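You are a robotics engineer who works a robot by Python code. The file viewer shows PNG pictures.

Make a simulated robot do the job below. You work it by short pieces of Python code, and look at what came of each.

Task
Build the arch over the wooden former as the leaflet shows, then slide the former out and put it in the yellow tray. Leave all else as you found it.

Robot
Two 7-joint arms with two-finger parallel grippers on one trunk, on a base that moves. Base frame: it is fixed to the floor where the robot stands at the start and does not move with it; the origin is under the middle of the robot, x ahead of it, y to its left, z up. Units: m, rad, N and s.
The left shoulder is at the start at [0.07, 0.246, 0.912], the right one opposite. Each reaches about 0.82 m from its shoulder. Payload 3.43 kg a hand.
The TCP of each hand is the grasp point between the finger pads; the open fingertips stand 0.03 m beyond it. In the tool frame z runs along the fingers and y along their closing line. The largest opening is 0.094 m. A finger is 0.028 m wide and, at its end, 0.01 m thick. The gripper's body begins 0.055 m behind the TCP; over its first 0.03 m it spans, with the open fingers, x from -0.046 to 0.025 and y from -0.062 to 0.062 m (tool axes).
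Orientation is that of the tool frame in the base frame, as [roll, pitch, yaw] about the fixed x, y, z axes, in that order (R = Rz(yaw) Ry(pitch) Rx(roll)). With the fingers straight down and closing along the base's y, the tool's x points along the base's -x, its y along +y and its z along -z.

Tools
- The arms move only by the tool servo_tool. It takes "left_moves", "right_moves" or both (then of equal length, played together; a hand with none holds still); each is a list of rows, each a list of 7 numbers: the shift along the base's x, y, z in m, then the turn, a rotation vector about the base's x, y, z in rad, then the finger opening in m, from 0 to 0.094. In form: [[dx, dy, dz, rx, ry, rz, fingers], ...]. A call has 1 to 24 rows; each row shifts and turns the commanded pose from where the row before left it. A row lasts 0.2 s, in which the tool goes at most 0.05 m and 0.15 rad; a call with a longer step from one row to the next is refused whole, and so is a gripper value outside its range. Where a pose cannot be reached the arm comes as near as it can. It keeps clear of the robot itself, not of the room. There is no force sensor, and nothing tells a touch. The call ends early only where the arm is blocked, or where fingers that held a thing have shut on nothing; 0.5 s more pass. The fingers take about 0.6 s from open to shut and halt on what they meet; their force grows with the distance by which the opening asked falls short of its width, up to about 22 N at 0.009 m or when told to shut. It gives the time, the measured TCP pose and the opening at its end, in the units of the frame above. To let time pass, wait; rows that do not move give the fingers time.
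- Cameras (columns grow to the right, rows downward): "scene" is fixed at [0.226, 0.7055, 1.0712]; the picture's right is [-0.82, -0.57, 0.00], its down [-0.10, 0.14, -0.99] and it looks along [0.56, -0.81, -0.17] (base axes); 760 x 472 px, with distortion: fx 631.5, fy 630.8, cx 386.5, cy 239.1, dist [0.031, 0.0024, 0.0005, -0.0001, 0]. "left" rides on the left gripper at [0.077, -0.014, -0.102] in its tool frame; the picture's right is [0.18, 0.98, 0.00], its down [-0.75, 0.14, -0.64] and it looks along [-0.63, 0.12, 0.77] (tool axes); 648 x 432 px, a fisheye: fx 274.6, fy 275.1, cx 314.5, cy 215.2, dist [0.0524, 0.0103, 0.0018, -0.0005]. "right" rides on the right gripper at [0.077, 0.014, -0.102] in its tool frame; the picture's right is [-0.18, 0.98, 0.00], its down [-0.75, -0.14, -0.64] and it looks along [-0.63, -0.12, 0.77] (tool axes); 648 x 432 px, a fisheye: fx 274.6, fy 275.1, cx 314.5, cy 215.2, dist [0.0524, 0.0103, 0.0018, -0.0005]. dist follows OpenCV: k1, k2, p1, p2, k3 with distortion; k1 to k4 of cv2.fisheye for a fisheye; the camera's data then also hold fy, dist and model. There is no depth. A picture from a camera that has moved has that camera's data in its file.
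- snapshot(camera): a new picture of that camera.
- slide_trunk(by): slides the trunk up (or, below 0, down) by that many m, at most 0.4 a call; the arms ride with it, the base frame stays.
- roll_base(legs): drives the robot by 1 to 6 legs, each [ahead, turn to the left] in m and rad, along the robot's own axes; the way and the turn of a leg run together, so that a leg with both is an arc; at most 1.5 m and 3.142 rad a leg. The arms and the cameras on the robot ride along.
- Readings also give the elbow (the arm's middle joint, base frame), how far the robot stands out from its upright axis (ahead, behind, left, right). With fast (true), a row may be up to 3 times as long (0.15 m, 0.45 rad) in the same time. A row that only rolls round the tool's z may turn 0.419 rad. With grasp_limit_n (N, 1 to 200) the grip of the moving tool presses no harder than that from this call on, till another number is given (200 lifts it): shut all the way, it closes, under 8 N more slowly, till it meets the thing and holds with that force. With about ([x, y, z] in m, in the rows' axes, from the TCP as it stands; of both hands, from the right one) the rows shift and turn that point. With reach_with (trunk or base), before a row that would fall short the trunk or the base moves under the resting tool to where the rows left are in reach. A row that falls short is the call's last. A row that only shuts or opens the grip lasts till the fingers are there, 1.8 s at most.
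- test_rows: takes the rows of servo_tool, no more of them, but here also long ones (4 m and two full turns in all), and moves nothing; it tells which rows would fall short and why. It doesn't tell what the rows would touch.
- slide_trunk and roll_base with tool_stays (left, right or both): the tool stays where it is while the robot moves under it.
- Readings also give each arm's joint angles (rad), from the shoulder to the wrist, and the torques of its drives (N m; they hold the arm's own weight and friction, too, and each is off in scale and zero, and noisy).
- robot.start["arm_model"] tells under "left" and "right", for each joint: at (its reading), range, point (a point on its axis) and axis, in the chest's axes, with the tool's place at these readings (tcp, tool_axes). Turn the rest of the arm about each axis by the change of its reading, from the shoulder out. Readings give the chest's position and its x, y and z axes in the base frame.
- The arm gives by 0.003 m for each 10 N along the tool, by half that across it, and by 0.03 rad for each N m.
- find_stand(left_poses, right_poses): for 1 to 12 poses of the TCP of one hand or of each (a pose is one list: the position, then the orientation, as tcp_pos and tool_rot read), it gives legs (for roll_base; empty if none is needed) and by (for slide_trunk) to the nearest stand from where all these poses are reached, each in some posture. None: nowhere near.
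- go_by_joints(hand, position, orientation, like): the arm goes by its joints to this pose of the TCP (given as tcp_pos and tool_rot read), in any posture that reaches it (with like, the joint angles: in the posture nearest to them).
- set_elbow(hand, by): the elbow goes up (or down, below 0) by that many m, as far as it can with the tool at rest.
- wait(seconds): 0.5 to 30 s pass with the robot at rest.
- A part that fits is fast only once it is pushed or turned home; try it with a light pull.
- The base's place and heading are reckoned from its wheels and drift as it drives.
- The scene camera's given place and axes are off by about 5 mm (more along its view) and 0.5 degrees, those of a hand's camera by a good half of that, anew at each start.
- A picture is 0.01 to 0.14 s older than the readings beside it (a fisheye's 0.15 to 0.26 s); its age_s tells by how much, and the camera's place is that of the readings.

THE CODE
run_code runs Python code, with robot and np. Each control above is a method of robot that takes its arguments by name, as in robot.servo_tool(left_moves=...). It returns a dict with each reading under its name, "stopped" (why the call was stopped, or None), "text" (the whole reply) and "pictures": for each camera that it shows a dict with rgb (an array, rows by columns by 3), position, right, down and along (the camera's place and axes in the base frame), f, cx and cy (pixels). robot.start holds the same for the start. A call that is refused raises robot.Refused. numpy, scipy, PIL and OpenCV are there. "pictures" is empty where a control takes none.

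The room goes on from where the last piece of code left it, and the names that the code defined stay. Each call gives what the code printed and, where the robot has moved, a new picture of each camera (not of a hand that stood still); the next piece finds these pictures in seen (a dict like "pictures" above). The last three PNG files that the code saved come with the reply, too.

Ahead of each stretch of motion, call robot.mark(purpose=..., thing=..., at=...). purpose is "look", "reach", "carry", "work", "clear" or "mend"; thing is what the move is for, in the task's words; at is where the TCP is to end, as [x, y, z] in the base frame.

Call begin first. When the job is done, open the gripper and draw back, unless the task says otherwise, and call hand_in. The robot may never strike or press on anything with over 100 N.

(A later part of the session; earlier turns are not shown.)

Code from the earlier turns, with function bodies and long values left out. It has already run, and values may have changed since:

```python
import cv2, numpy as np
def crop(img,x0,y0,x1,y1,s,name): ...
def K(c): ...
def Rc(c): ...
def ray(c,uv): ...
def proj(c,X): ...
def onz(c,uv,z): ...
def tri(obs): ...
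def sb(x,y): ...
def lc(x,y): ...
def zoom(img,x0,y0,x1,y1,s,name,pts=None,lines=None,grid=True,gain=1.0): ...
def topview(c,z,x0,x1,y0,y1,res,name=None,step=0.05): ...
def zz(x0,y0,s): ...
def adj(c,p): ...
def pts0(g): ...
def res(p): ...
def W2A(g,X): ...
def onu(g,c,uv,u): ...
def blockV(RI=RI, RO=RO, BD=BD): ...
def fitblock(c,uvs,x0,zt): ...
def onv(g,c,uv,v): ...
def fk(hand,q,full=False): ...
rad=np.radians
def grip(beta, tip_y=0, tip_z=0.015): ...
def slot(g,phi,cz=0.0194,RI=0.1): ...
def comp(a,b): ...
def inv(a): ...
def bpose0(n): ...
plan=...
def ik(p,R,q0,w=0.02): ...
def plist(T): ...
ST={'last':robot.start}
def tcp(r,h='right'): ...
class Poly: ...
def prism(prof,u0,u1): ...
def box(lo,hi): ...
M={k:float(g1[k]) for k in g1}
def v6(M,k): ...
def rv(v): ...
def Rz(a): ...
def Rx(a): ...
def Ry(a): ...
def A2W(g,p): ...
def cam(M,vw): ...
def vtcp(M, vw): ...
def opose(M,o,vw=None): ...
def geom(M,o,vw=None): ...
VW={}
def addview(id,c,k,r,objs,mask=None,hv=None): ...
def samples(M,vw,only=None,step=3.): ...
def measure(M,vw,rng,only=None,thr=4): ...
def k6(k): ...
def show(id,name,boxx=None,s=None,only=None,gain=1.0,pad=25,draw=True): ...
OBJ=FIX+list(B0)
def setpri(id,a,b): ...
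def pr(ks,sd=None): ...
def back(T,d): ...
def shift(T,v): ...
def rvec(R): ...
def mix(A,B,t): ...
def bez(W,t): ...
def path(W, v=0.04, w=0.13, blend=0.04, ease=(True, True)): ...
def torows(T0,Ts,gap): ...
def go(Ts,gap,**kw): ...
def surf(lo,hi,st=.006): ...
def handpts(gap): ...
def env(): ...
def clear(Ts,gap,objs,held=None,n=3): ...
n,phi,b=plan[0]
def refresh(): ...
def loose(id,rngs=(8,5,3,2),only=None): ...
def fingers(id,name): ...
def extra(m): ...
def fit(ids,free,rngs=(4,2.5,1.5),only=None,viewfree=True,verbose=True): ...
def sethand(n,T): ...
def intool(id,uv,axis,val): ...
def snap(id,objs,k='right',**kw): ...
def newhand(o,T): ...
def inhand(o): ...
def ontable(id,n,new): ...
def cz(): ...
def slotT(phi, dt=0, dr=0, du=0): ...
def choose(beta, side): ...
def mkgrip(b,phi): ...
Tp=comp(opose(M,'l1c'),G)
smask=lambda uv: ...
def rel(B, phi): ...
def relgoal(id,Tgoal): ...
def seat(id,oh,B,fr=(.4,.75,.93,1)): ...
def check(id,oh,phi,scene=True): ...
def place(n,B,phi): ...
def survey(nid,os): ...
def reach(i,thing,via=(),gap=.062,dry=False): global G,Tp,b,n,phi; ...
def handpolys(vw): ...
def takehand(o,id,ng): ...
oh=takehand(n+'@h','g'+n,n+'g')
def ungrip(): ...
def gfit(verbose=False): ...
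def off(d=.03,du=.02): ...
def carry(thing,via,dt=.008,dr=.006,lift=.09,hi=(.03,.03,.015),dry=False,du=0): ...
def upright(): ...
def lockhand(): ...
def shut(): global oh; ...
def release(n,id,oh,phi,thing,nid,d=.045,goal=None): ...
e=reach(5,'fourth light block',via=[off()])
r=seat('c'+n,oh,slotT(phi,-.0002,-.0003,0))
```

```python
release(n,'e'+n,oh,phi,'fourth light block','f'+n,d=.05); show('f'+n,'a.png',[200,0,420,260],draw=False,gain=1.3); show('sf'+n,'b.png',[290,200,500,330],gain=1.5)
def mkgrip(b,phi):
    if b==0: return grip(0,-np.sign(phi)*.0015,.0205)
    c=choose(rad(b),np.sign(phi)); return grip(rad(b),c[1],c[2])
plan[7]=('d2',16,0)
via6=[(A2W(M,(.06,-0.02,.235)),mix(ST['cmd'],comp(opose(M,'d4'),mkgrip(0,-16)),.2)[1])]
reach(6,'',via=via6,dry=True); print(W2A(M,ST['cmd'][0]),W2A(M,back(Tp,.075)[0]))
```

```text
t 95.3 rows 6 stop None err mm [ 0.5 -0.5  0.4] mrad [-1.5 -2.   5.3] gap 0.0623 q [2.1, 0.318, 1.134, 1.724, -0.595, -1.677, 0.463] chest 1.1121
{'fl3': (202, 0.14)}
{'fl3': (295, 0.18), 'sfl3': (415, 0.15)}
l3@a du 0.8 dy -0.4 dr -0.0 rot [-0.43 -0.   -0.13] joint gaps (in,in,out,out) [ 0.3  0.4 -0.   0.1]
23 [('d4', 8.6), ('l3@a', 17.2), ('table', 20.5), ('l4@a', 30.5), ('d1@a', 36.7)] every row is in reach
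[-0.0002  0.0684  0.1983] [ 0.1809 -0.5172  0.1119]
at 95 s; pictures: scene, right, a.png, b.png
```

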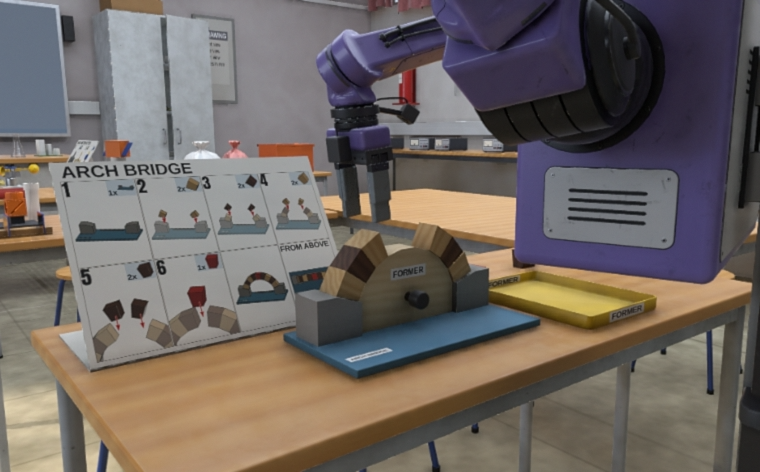

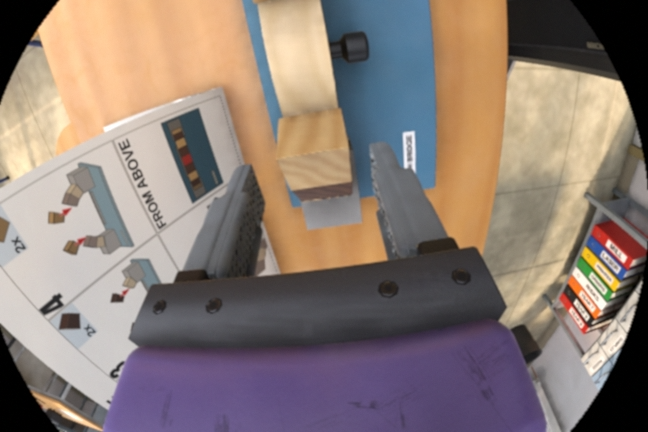

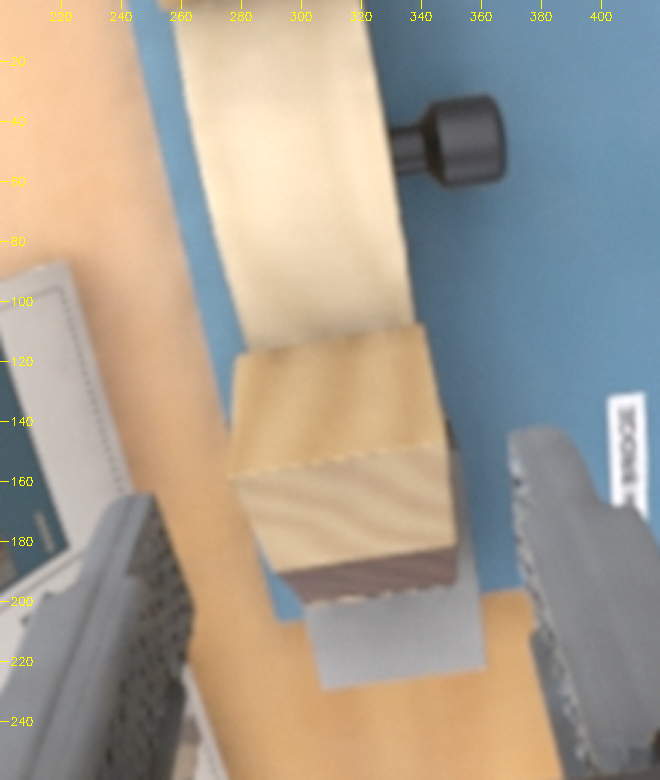

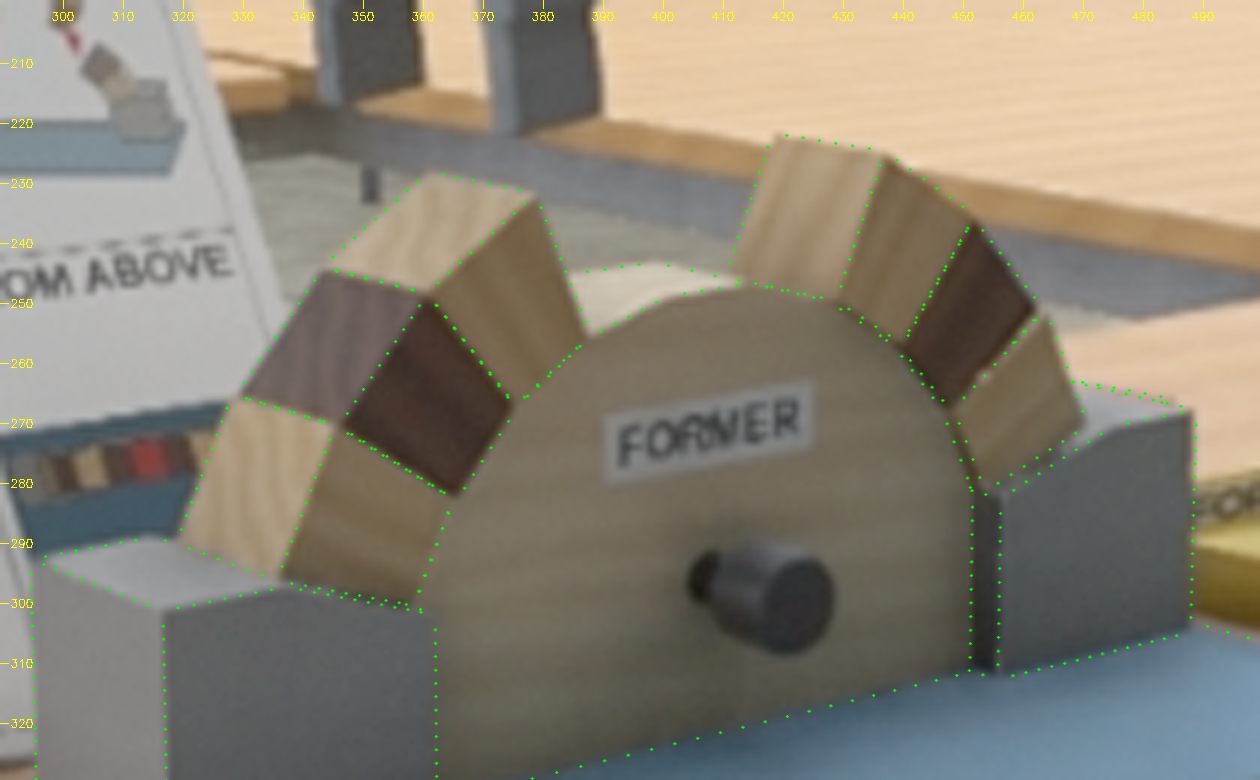

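```python
e=reach(6,'third dark block',via=via6); assert e<.005
shut()
carry('third dark block',[((.05,-0.14,.225),.8)],hi=(.016,.035,.015),lift=.10,dt=.007,dr=.007)
show('c'+n,'a.png'); show('sc'+n,'b.png',[360,180,480,280],gain=1.5)
```

```text
23 [('d4', 8.6), ('l3@a', 17.2), ('table', 20.5), ('l4@a', 30.5), ('d1@a', 36.7)] every row is in reach
t 100.4 rows 23 stop None err mm [-0.1  0.1 -0.7] mrad [-0.9 -0.8  4.5] gap 0.0623 q [1.981, 1.293, 0.614, 1.087, -0.806, -1.346, 0.321] chest 1.1135
{'pd4': (131, 0.1)}
view [ 0.0001 -0.0003 -0.0002  0.0025  0.0027  0.0003] block off plan (tool mm) [ 0.2  0.5 -0.2] [-0.1741  0.1279  0.1104]
t 102.3 rows 4 stop None err mm [-0.  -0.3 -1.2] mrad [ 0.3 -1.1  3.5] gap 0.0444 q [1.976, 1.292, 0.614, 1.082, -0.799, -1.344, 0.316] chest 1.1136
{'gd4': (4, 0.48)}
{'gd4': (90, 0.27)}
{'gd4': (92, 0.1)}
d4@h.0=0.0020(0.2)  d4@h.1=-0.0000(0.2)  d4@h.2=0.0498(0.4)  d4@h.3=0.0000(2.8)  d4@h.4=0.0048(4.7)  d4@h.5=-0.0004(2.8)
bottom corners above table [-0.8 -0.8 -0.9 -0.9]
[0.0015 0.     0.0505] 0.000782616487418134
20 [('l4@a', 7.4), ('former', 8.7), ('d1@a', 34.1)] [('l4@a', 20.3), ('d1@a', 34.1), ('l1@a', 51.9), ('former', 64.7)] every row is in reach [-0.     -0.0344  0.2189]
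t 106.8 rows 20 stop None err mm [ 0.6 -0.3  0.4] mrad [ 2.9 -0.6  2.8] gap 0.0444 q [2.22, 0.932, 0.935, 2.197, -0.935, -1.185, 0.14] chest 1.113
[9.36, -1.02, 9.19, -2.1, -0.1, 0.25, -0.11]
{'cd4': (196, 0.21)}
{'cd4': (269, 0.21), 'scd4': (436, 0.15)}
view [ 0.0007  0.0004 -0.0005  0.0018 -0.0003 -0.0006] slip [-0.     -0.      0.0002 -0.0002 -0.0044 -0.    ]
du -0.2 dy 7.1 dr 8.8 rot [0.43 0.12 0.15] joint gaps (in,in,out,out) [8.2 8.3 7.9 8. ]
at 107 s; pictures: scene, right, a.png, b.png
```

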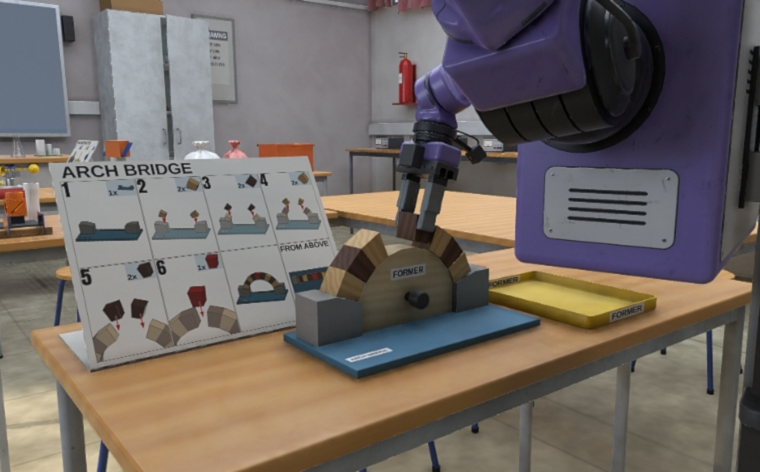

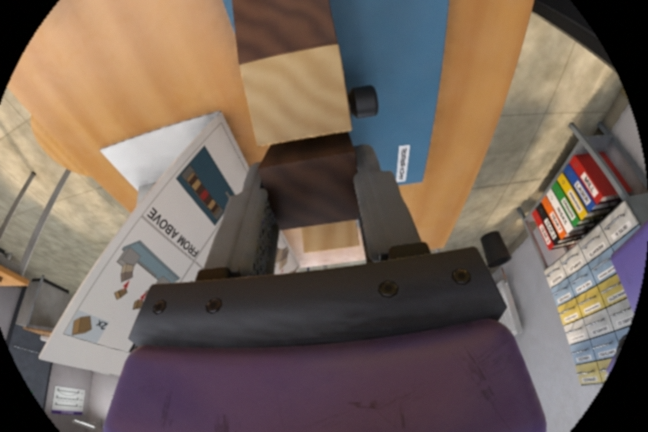

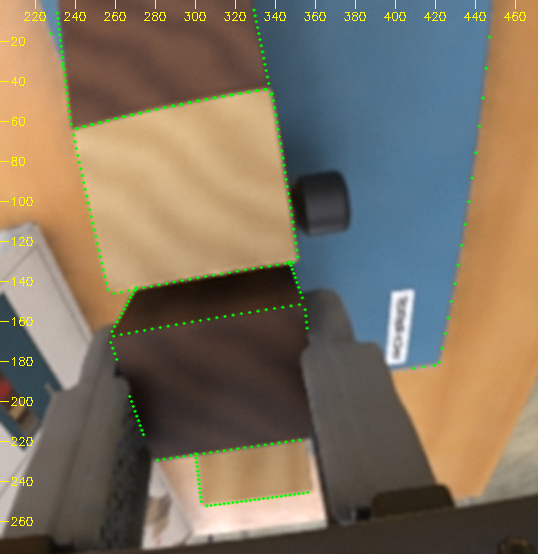

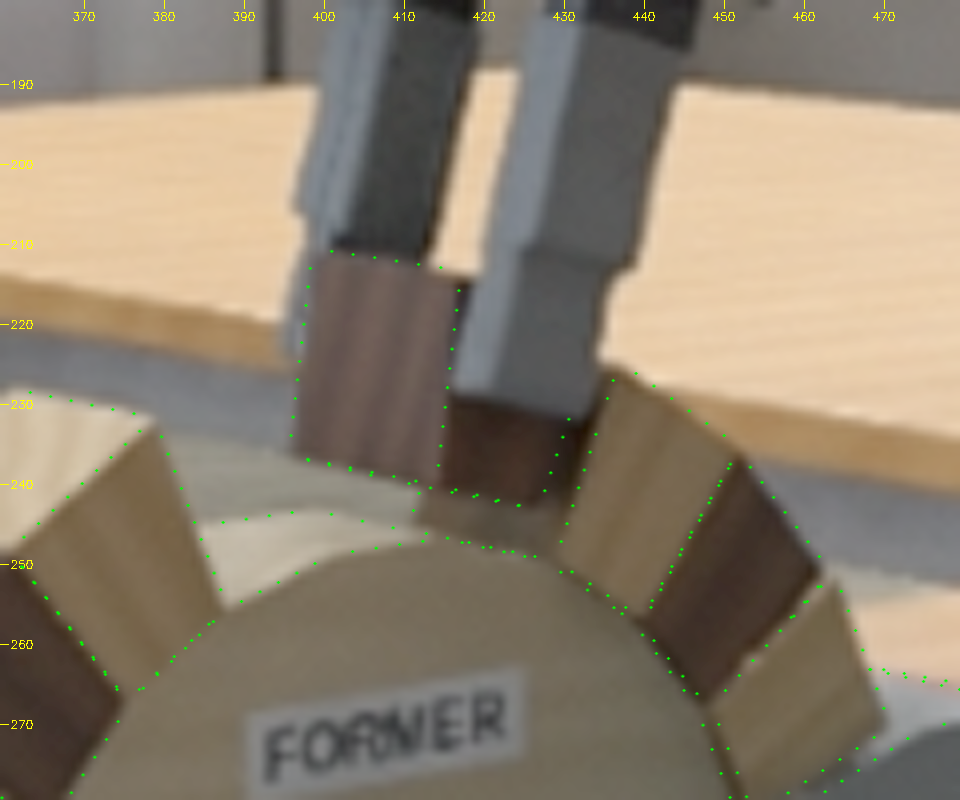

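```python
sd=gfit(); rel(opose(M,oh,VW['c'+n]),phi)
lockhand(); r=seat('c'+n,oh,slotT(phi,-.0002,-.0003,-.0004)); print(r['right_joint torques'])
check('e'+n,oh,phi); show('e'+n,'a.png',[200,0,420,280],draw=False,gain=1.6); show('se'+n,'b.png',[360,180,480,280],gain=1.5,draw=False)
```

```text
x=0.7569(0.2)  y=-0.1036(0.2)  z=0.7732(0.2)  yaw=-0.3007(0.6)  vi=0.0951(0.2)  hi=0.0511(0.2)  fR=0.0989(0.2)  fc=0.0206(0.3)  fu=0.0001(0.1)  fv=-0.0000(0.2)  zt=0.7596(0.2)  RI=0.0992(0.1)  RO=0.1408(0.1)
l1@a du -0.9 dy 0.2 dr 0.6 rot [-0.41 -0.05 -0.09] joint gaps (in,in,out,out) [0.3 0.3 0.6 0.6]
l2@a du 1.3 dy -0.3 dr 0.2 rot [-0.02  0.29 -0.12] joint gaps (in,in,out,out) [0.3 0.3 0.2 0.3]
d1@a du 0.1 dy -1.1 dr -0.3 rot [-1.93 -0.61 -0.02] joint gaps (in,in,out,out) [-1.1 -1.   0.3  0.4]
d3@a du 0.1 dy -0.1 dr -0.1 rot [-0.06  0.26 -0.  ] joint gaps (in,in,out,out) [ 0.1  0.   0.  -0. ]
l4@a du -0.5 dy 0.0 dr 0.0 rot [-0.74  0.08 -0.09] joint gaps (in,in,out,out) [0.1 0.  0.6 0.6]
l3@a du 0.8 dy -0.1 dr -0.1 rot [-0.11 -0.03 -0.11] joint gaps (in,in,out,out) [-0.   0.1 -0.1  0. ]
du -0.2 dy 7.0 dr 8.9 rot [0.37 0.14 0.15] joint gaps (in,in,out,out) [8.1 8.2 7.9 8. ]
t 107.7 rows 4 stop None err mm [ 0.7 -0.7  1.9] mrad [ 9.6 -1.   6. ] gap 0.0444 q [2.208, 0.942, 0.918, 2.206, -0.967, -1.166, 0.133] chest 1.1131
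[9.31, -0.37, 8.12, -1.07, -0.1, -0.04, -0.07]
{'ed4': (193, 0.14)}
{'ed4': (251, 0.15), 'sed4': (432, 0.16)}
view [ 0.0001  0.0005  0.0001 -0.      0.0001 -0.0006] slip [ 0.0003  0.     -0.0003 -0.0002 -0.0016  0.    ]
du -0.0 dy 0.6 dr 0.4 rot [0.39 0.16 0.11] joint gaps (in,in,out,out) [0.6 0.7 0.3 0.4]
at 108 s; pictures: scene, right, a.png, b.png
```

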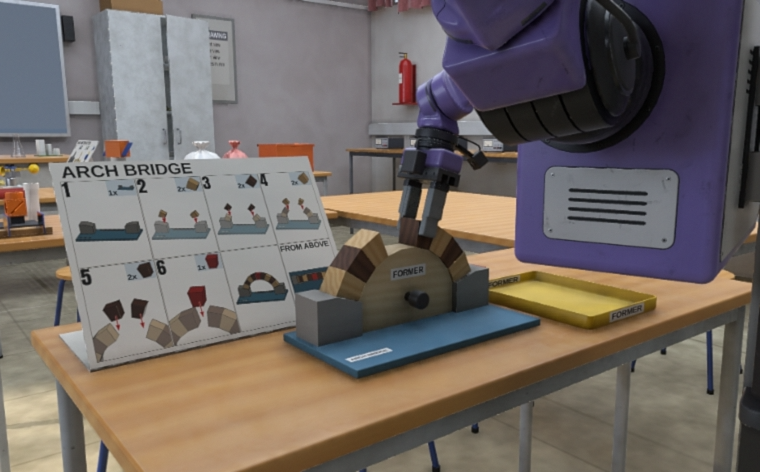

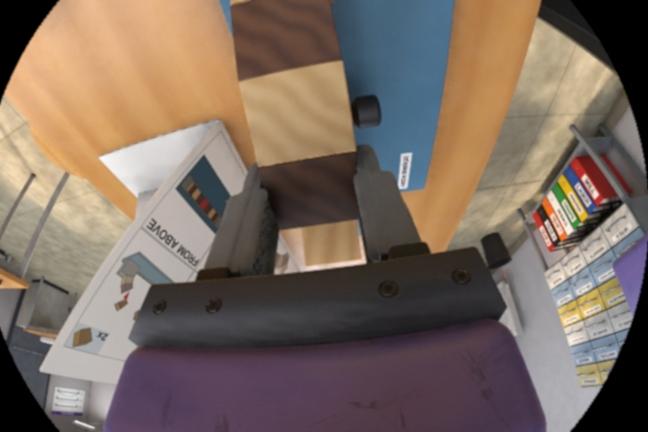

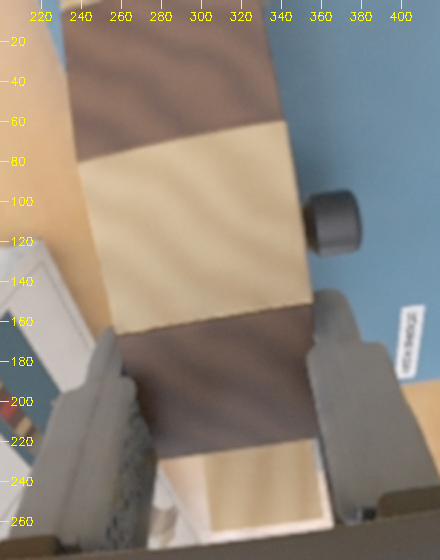

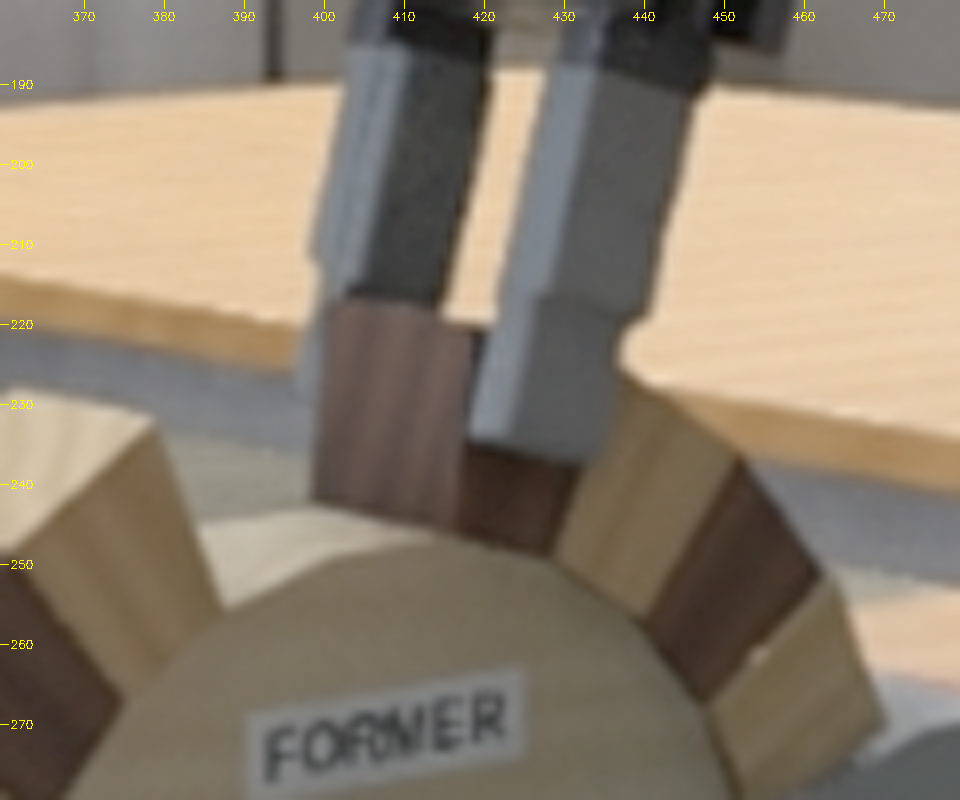

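```python
release(n,'e'+n,oh,phi,'third dark block','f'+n); show('f'+n,'a.png',[200,0,420,260],draw=False,gain=1.5); show('sf'+n,'b.png',[340,200,480,290],gain=1.5,draw=False)
reach(7,'',via=[off(.025)],dry=True); print(W2A(M,ST['cmd'][0]),W2A(M,back(Tp,.075)[0]))
```

```text
t 110.1 rows 6 stop None err mm [-0.9 -0.7  0.9] mrad [ 1.3 -7.5 -4.4] gap 0.0621 q [2.299, 1.007, 0.96, 2.222, -0.841, -1.302, 0.154] chest 1.1133
{'fd4': (298, 0.19)}
{'fd4': (378, 0.17), 'sfd4': (447, 0.16)}
d4@a du -0.5 dy 0.5 dr -0.1 rot [-0.05  0.    0.03] joint gaps (in,in,out,out) [0.5 0.5 0.5 0.5]
21 [('d2', 8.6), ('table', 20.5), ('d4@a', 21.8), ('l4@a', 23.6), ('d1@a', 23.9)] every row is in reach
[-0.0006 -0.0513  0.2058] [ 0.2087 -0.2044  0.1119]
at 110 s; pictures: scene, right, a.png, b.png
```

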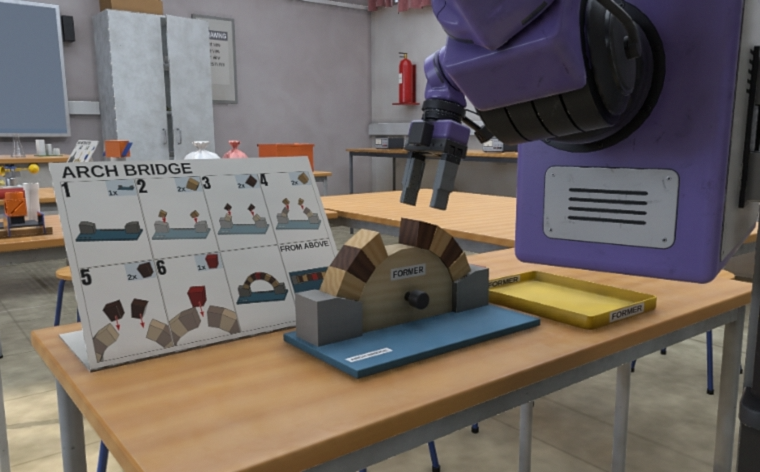

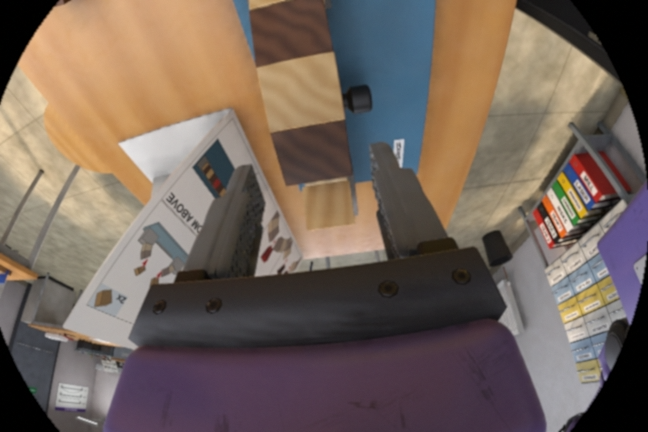

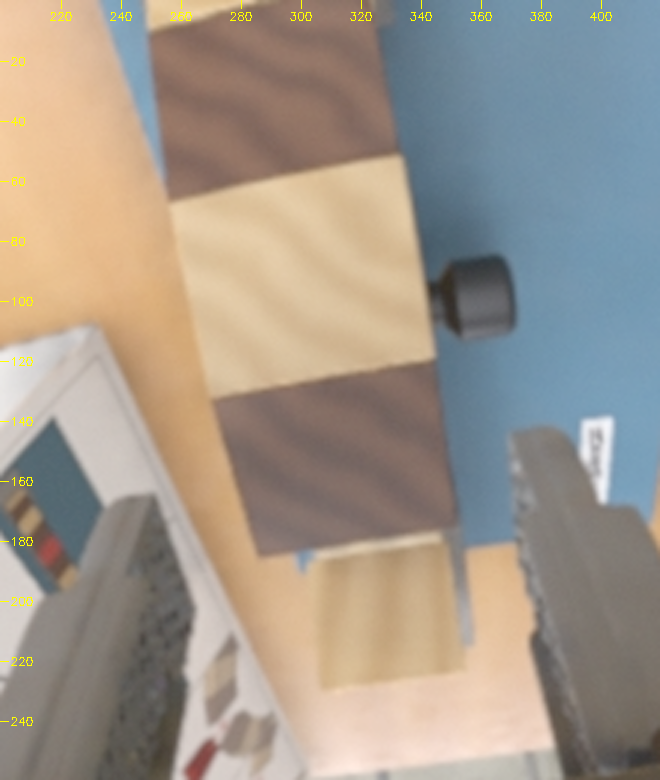

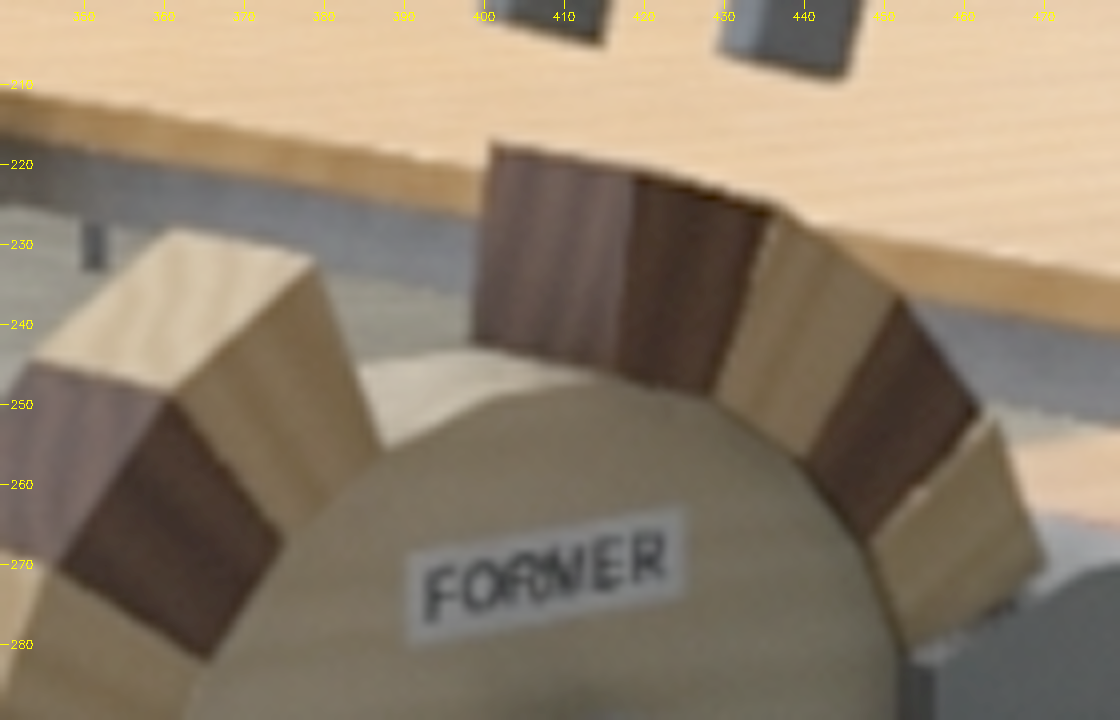

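```python
M['d2.a']+=np.pi
e=reach(7,'fourth dark block',via=[off(.025)]); assert e<.005
shut()
carry('fourth dark block',[((.06,-0.03,.235),.8)],hi=(.012,.04,.015),lift=.14,dt=.007,dr=.007,du=.0002)
show('c'+n,'a.png'); show('sc'+n,'b.png',[340,180,460,280],gain=1.5)
```

```text
16 [('d2', 8.6), ('table', 20.5), ('l4@a', 28.3), ('d1@a', 28.7), ('d4@a', 29.5)] every row is in reach
t 113.7 rows 16 stop None err mm [-0.4 -0.3  1.2] mrad [-5.2  2.4  3.7] gap 0.0621 q [1.674, 0.894, 1.075, 1.339, -1.004, -1.405, -1.73] chest 1.1155
{'pd2': (155, 0.13)}
view [-0.0005  0.002  -0.0012 -0.0036  0.0008 -0.0019] block off plan (tool mm) [ 0.1 -0.5  2. ] [ 0.3401 -0.2201  0.0432]
t 115.0 rows 4 stop None err mm [-0.3 -1.  -0.6] mrad [-5.2  2.4  3.7] gap 0.0441 q [1.67, 0.89, 1.073, 1.335, -1.005, -1.4, -1.735] chest 1.1155
{'gd2': (43, 0.09)}
{'gd2': (116, 0.15)}
{'gd2': (129, 0.11)}
d2@h.0=-0.0021(0.2)  d2@h.1=0.0000(0.2)  d2@h.2=0.0488(0.4)  d2@h.3=-0.0004(2.8)  d2@h.4=-0.0094(5.1)  d2@h.5=0.0000(2.8)
bottom corners above table [-0.1 -0.3 -0.   0.2]
[-0.0015  0.      0.0505] 0.00018444459844756475
18 [('l3@a', 8.0), ('former', 8.7), ('d4@a', 19.0)] [('d4@a', 19.0), ('l4@a', 25.5), ('d1@a', 43.9), ('l3@a', 49.4)] every row is in reach [-0.      0.0393  0.2211]
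t 119.1 rows 18 stop None err mm [ 0.7  0.1 -0. ] mrad [-0.   1.   0.1] gap 0.0441 q [2.271, 0.173, 0.862, 1.744, -0.452, -1.567, 0.319] chest 1.1149
[11.5, 3.09, 6.76, -4.66, -0.17, -0.58, -0.15]
{'cd2': (229, 0.21)}
{'cd2': (317, 0.19), 'scd2': (452, 0.15)}
view [ 0.0005  0.0005 -0.0008 -0.0013  0.0001 -0.0001] slip [-0.      0.0001  0.      0.0003  0.0079  0.0001]
du -0.8 dy -8.0 dr 9.3 rot [-0.6   0.04  0.08] joint gaps (in,in,out,out) [9.2 9.1 8.8 8.7]
at 119 s; pictures: scene, right, a.png, b.png
```

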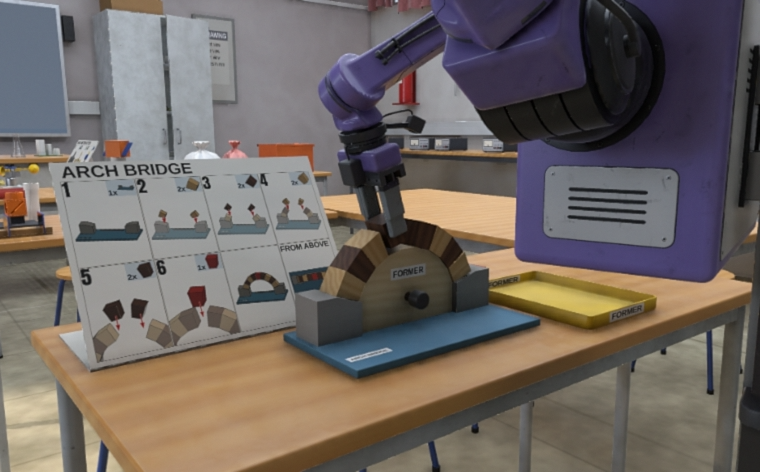

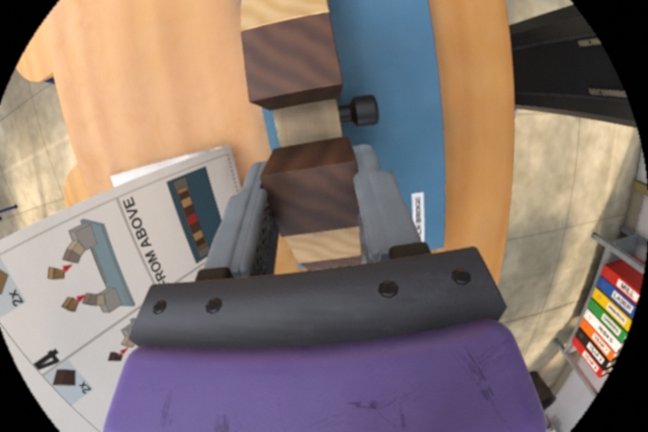

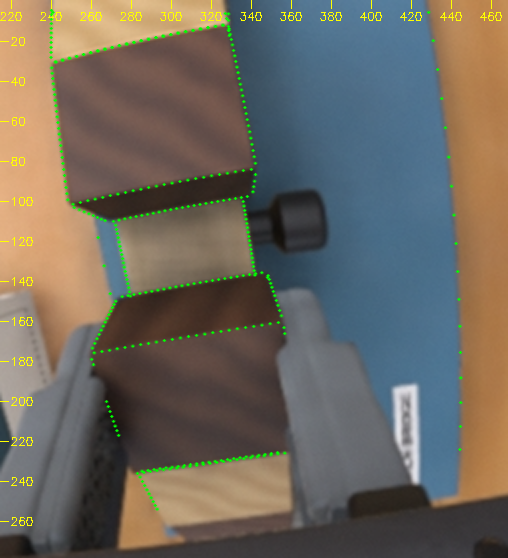

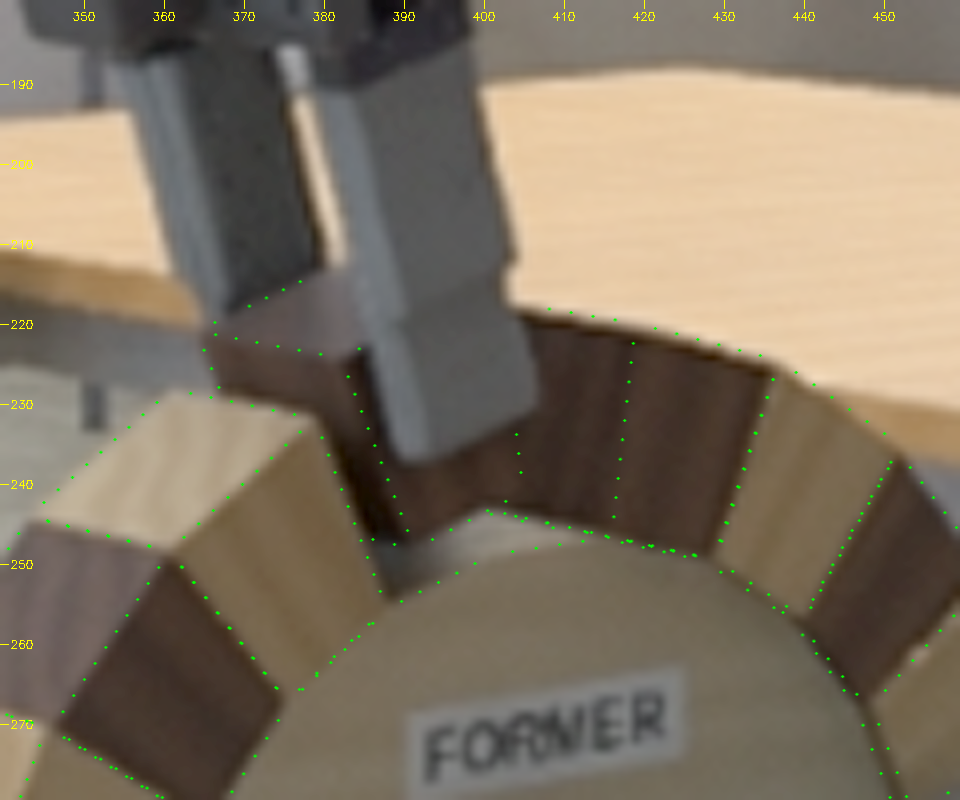

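```python
sd=gfit(); rel(opose(M,oh,VW['c'+n]),phi)
lockhand(); r=seat('c'+n,oh,slotT(phi,-.0005,-.0002,-.0003)); print(r['right_joint torques'])
check('e'+n,oh,phi); show('e'+n,'a.png',[200,0,420,280],draw=False,gain=1.6); show('se'+n,'b.png',[340,180,460,280],gain=1.5,draw=False)
```

```text
x=0.7569(0.2)  y=-0.1037(0.2)  z=0.7732(0.2)  yaw=-0.3007(0.6)  vi=0.0951(0.2)  hi=0.0511(0.2)  fR=0.0989(0.2)  fc=0.0206(0.3)  fu=0.0001(0.1)  fv=-0.0000(0.2)  zt=0.7596(0.2)  RI=0.0992(0.1)  RO=0.1408(0.1)
l1@a du -0.9 dy 0.3 dr 0.6 rot [-0.42  0.   -0.13] joint gaps (in,in,out,out) [0.4 0.3 0.7 0.6]
l2@a du 1.3 dy -0.3 dr 0.3 rot [ 0.    0.24 -0.07] joint gaps (in,in,out,out) [0.3 0.4 0.3 0.4]
d1@a du 0.1 dy -1.1 dr -0.2 rot [-1.86 -0.59 -0.02] joint gaps (in,in,out,out) [-1.  -1.   0.3  0.4]
d3@a du 0.2 dy -0.1 dr -0.0 rot [-0.09  0.22  0.01] joint gaps (in,in,out,out) [0.1 0.1 0.1 0. ]
l4@a du -0.4 dy -0.1 dr 0.2 rot [-0.96 -0.06 -0.07] joint gaps (in,in,out,out) [-0.  -0.1  0.7  0.6]
l3@a du 0.8 dy -0.3 dr 0.1 rot [-0.57 -0.06 -0.06] joint gaps (in,in,out,out) [ 0.2  0.3 -0.2 -0.1]
d4@a du -0.4 dy 0.3 dr 0.0 rot [-0.1   0.07 -0.1 ] joint gaps (in,in,out,out) [0.4 0.3 0.4 0.4]
du -0.8 dy -8.1 dr 9.5 rot [-0.6   0.05  0.09] joint gaps (in,in,out,out) [9.4 9.3 8.9 8.9]
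t 120.1 rows 4 stop None err mm [-0.5 -1.7  1.7] mrad [0.5 0.9 0.7] gap 0.0441 q [2.246, 0.159, 0.857, 1.733, -0.476, -1.536, 0.316] chest 1.1134
[11.04, 2.63, 7.21, -4.43, -0.08, 0.23, -0.16]
{'ed2': (197, 0.11)}
{'ed2': (285, 0.11), 'sed2': (444, 0.15)}
view [ 0.0002  0.0011 -0.0007 -0.0002 -0.0005  0.0005] slip [-0.0001  0.      0.0001 -0.     -0.0016  0.0002]
du -0.0 dy 0.1 dr 0.6 rot [0.16 0.04 0.01] joint gaps (in,in,out,out) [-0.  -0.   0.1  0.1]
at 120 s; pictures: scene, right, a.png, b.png
```

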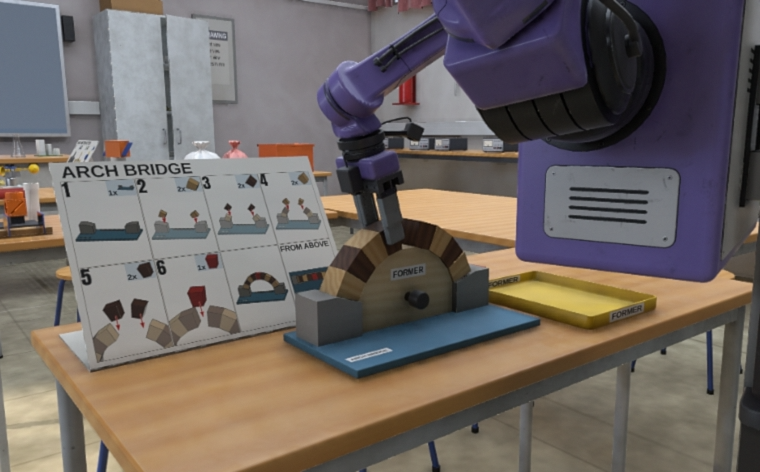

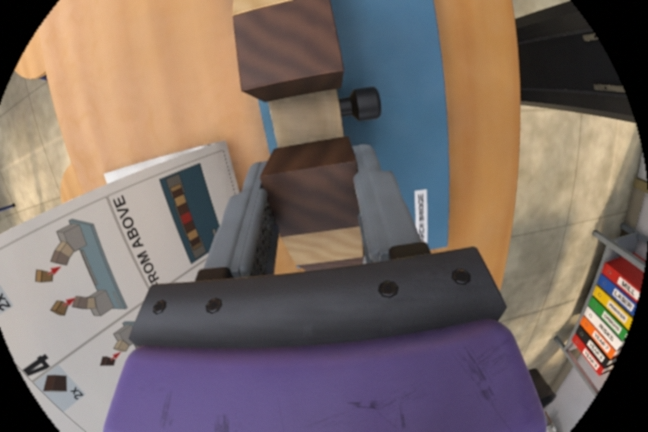

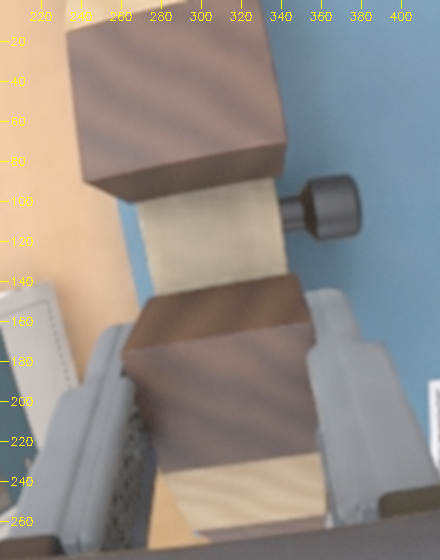

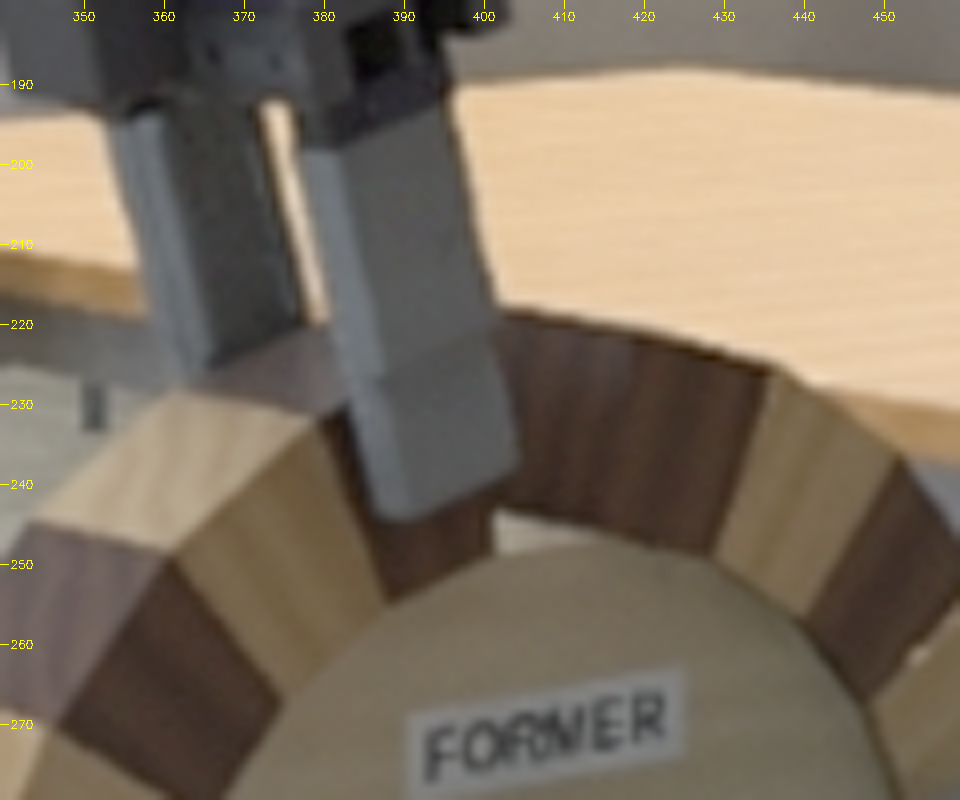

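```python
release(n,'e'+n,oh,phi,'fourth dark block','f'+n,d=.05); show('f'+n,'a.png',[200,0,420,260],gain=1.5)
C=lambda id:cam(M,VW[id])
zr1=zz(84,0,3)
print('tray back right',W2A(M,tri([(C('r3'),np.array([457,110.])),(C('r6'),np.array([431,94.])),(C('r7'),np.array([502,152.5])),(C('r1'),np.array([147,103.5]))])[0]))
for z in(.782,.785):
    print([np.round(W2A(M,onz(C('r1'),np.array(p,float),z))[:2],4) for p in[(155,103.5),(230,105.5),(243,20),(240.5,95),(137.5,10),(146,95)]])
    print([np.round(W2A(M,onz(C('s0'),sb(*p),z))[:2],4) for p in[(1115,340),(1352,268),(925,178)]])
zoom(topview(C('r1'),.782,.55,.85,-.65,-.25,.0005,'b.png'),0,0,10,10,2,'/tmp/x.jpg')
topview(C('r6'),.782,.45,.85,-.65,-.2,.0005,'c.png')
print(W2A(M,opose(M,'red')[0]))
```

```text
t 122.5 rows 6 stop None err mm [-0.9 -0.4  1.1] mrad [-2.   2.9  0.4] gap 0.062 q [2.311, 0.145, 0.908, 1.672, -0.349, -1.662, 0.328] chest 1.1135
{'fd2': (320, 0.2)}
{'fd2': (417, 0.19), 'sfd2': (458, 0.15)}
d2@a du 0.0 dy -0.0 dr -0.1 rot [0.21 0.02 0.01] joint gaps (in,in,out,out) [ 0.  -0.   0.2  0.2]
tray back right [ 0.07   -0.4151  0.0124]
[array([ 0.0715, -0.3999]), array([ 0.0719, -0.2376]), array([-0.0885, -0.2154]), array([ 0.0496, -0.2167]), array([-0.1137, -0.4175]), array([ 0.0531, -0.4184])]
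[array([-0.1944, -0.221 ]), array([-0.1935, -0.4209]), array([ 0.07 , -0.418])]
[array([ 0.0705, -0.3981]), array([ 0.0709, -0.2368]), array([-0.0886, -0.2147]), array([ 0.0488, -0.216 ]), array([-0.1136, -0.4157]), array([ 0.0523, -0.4165])]
[array([-0.2002, -0.2123]), array([-0.1993, -0.4102]), array([ 0.0615, -0.4072])]
[ 0.1229 -0.2851 -0.0137]
at 123 s; pictures: scene, right, a.png, b.png, c.png
```

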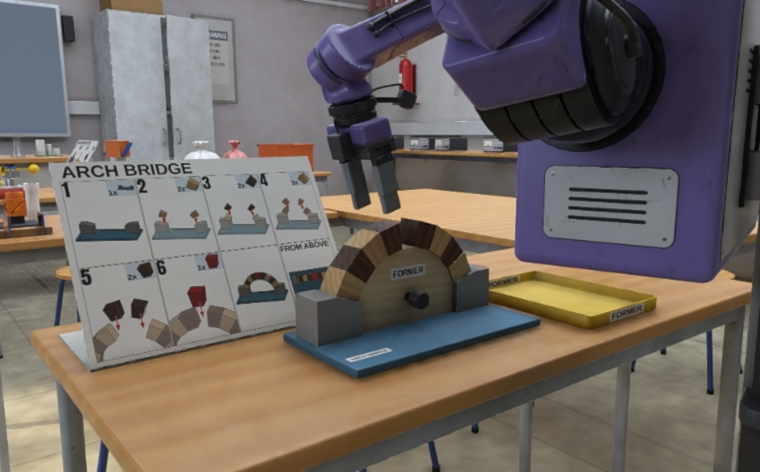

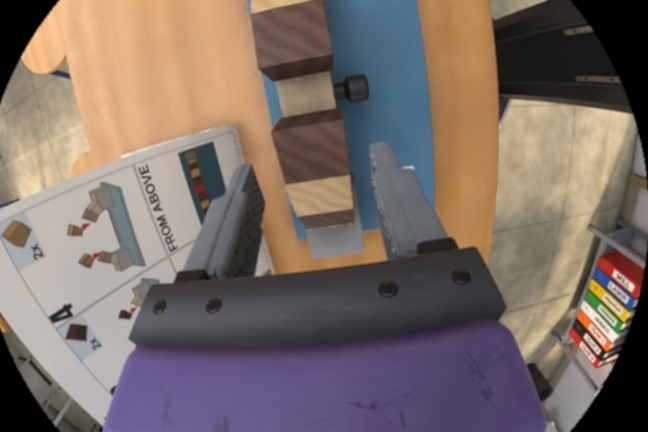

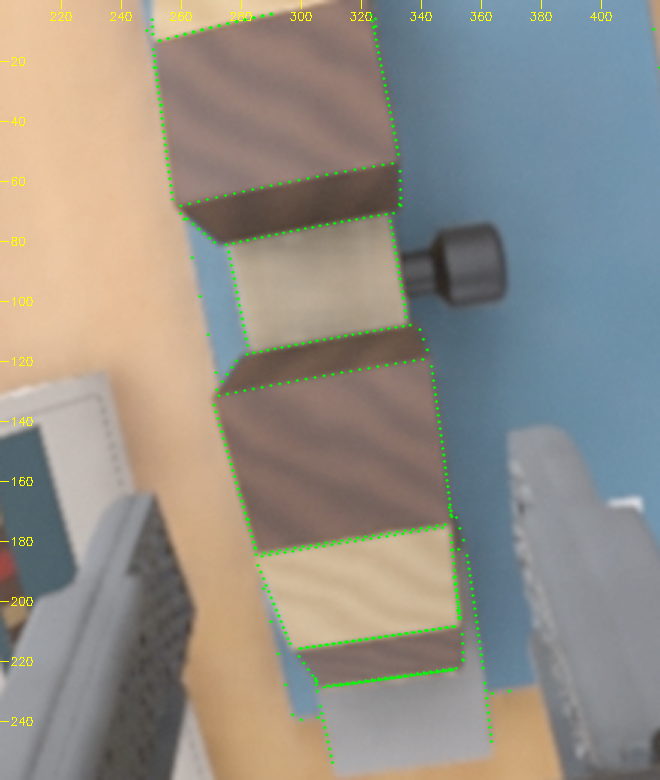

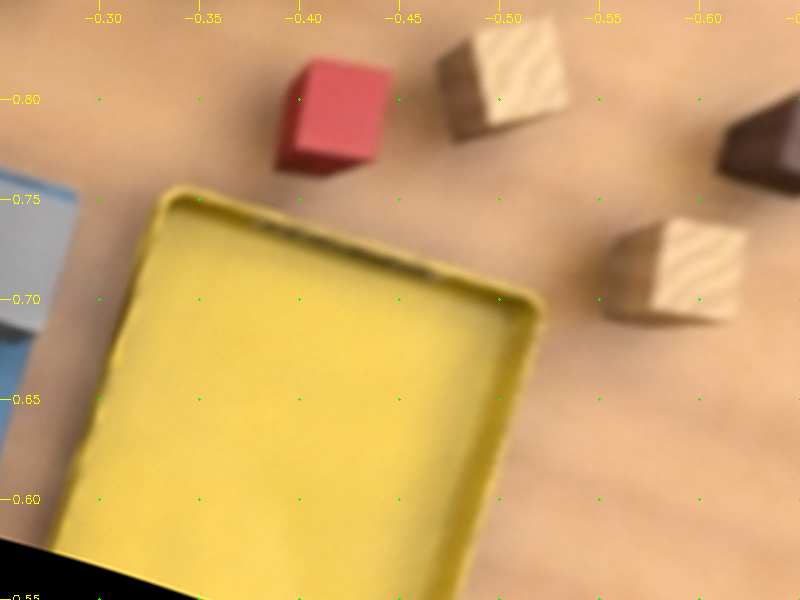

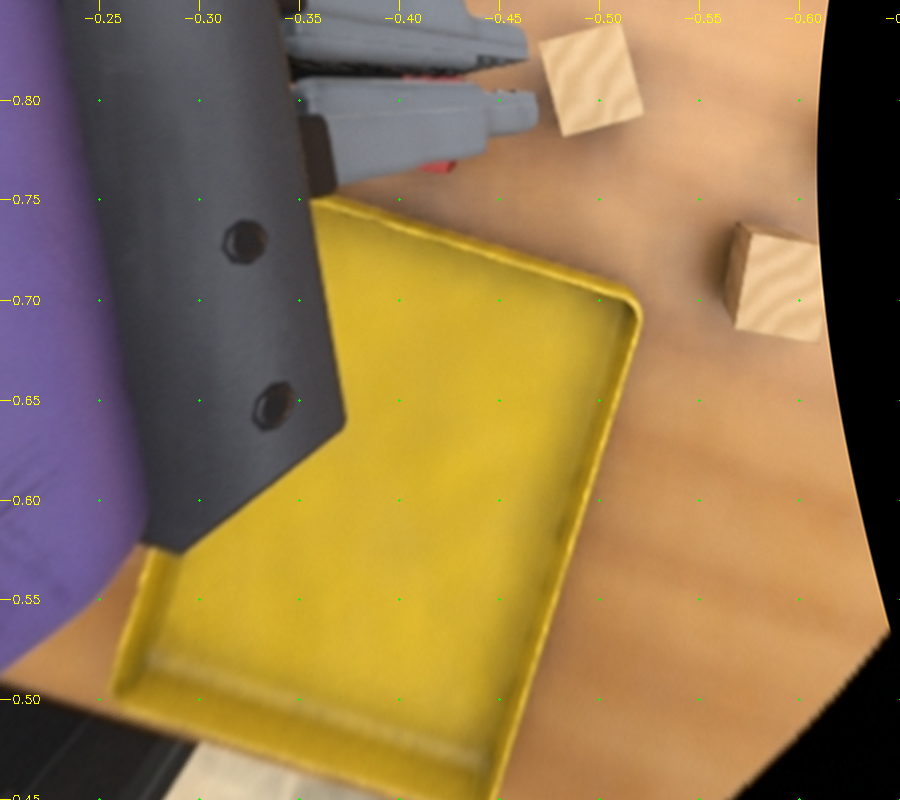

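```python
def env():
    lf=np.array([[u,v,w] for v in(.005,.44) for u,w in((.10,-.014),(.245,.255),(.28,-.014))])
    return {'leaflet':Poly(A2W(M,lf)),'tray':Poly(A2W(M,box((-.2,-.418,-.014),(.072,-.214,.012)))),'table':Poly(A2W(M,box((-.24,-.75,-.05),(.35,.46,M['zt']-M['z']))))}
via8=[(A2W(M,(.05,-0.01,.245)),mix(ST['cmd'],comp(opose(M,'red'),mkgrip(0,0)),.25)[1])]
e=reach(8,'red keystone',via=via8,gap=.059); assert e<.005
shut()
Hh=inv(inhand(oh)); T=ST['cmd']; T1=shift(T,[0,0,.004]); Tl=shift(T,[0,0,.13]); Thi=comp(slotT(0,0,.08),Hh); Tpre=comp(slotT(0,0,.022),Hh)
Ts=[T1]+path([T1,Tl,(A2W(M,(.045,-.09,.245)),Thi[1]),Thi,Tpre],v=.035,w=.13,blend=.03); Ts=Ts[:-1]+[mix(Ts[-2],Ts[-1],.75),Ts[-1]]
for T in Ts[-9:]: print(W2A(M,T[0]),clear([T],.045,OBJ,inhand(oh),2))
print(robot.test_rows(right_moves=torows(ST['cmd'],Ts,0))['text']); show('g'+n,'a.png')
```

```text
16 [('red', 7.1), ('tray', 10.0), ('table', 20.5), ('l3@a', 23.9), ('d4@a', 28.5)] every row is in reach
t 126.1 rows 16 stop None err mm [-0.7  0.5  1.7] mrad [-2.   6.  -2.7] gap 0.059 q [2.126, 1.22, 0.583, 1.778, -1.112, -1.286, -0.593] chest 1.1137
{'pred': (136, 0.15)}
view [-0.0002 -0.0001 -0.0004 -0.0025 -0.0014  0.0007] block off plan (tool mm) [-0.4 -1.3  1.3] [ 0.366  -0.2853 -0.0611]
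t 127.4 rows 4 stop None err mm [0.6 0.4 0.4] mrad [-0.4  3.7 -2.7] gap 0.044 q [2.119, 1.213, 0.585, 1.772, -1.11, -1.279, -0.599] chest 1.1137
{'gred': (11, 0.12)}
{'gred': (97, 0.12)}
{'gred': (105, 0.12)}
red@h.0=-0.0001(0.2)  red@h.1=0.0000(0.2)  red@h.2=0.0496(0.4)  red@h.3=-0.0005(2.8)  red@h.4=-0.0020(4.8)  red@h.5=0.0004(2.8)
bottom corners above table [ 0.  -0.2 -0.1  0. ]
[0.     0.     0.0505] -0.001526611643675468
[ 0.0648 -0.1389  0.2251] [('d4@a', 52.2), ('l4@a', 57.4)]
[ 0.0529 -0.1095  0.2369] [('d1@a', 44.7), ('d4@a', 46.8)]
[ 0.0395 -0.0795  0.2446] [('l4@a', 43.1), ('d4@a', 45.9)]
[ 0.0246 -0.0492  0.2467] [('l4@a', 38.6), ('d4@a', 39.7)]
[ 0.0095 -0.019   0.2472] [('d2@a', 29.6), ('d4@a', 31.8)]
[ 0.0001 -0.0002  0.2246] [('d4@a', 12.6), ('d2@a', 12.6)]
[-0.     0.     0.201] [('d4@a', 4.2), ('d2@a', 4.4)]
[-0.      0.      0.1934] [('d4@a', 3.1), ('d2@a', 3.4)]
[-0.      0.      0.1908] [('d4@a', 2.8), ('d2@a', 3.1)]
every row is in reach
at 127 s; pictures: scene, right, a.png
```

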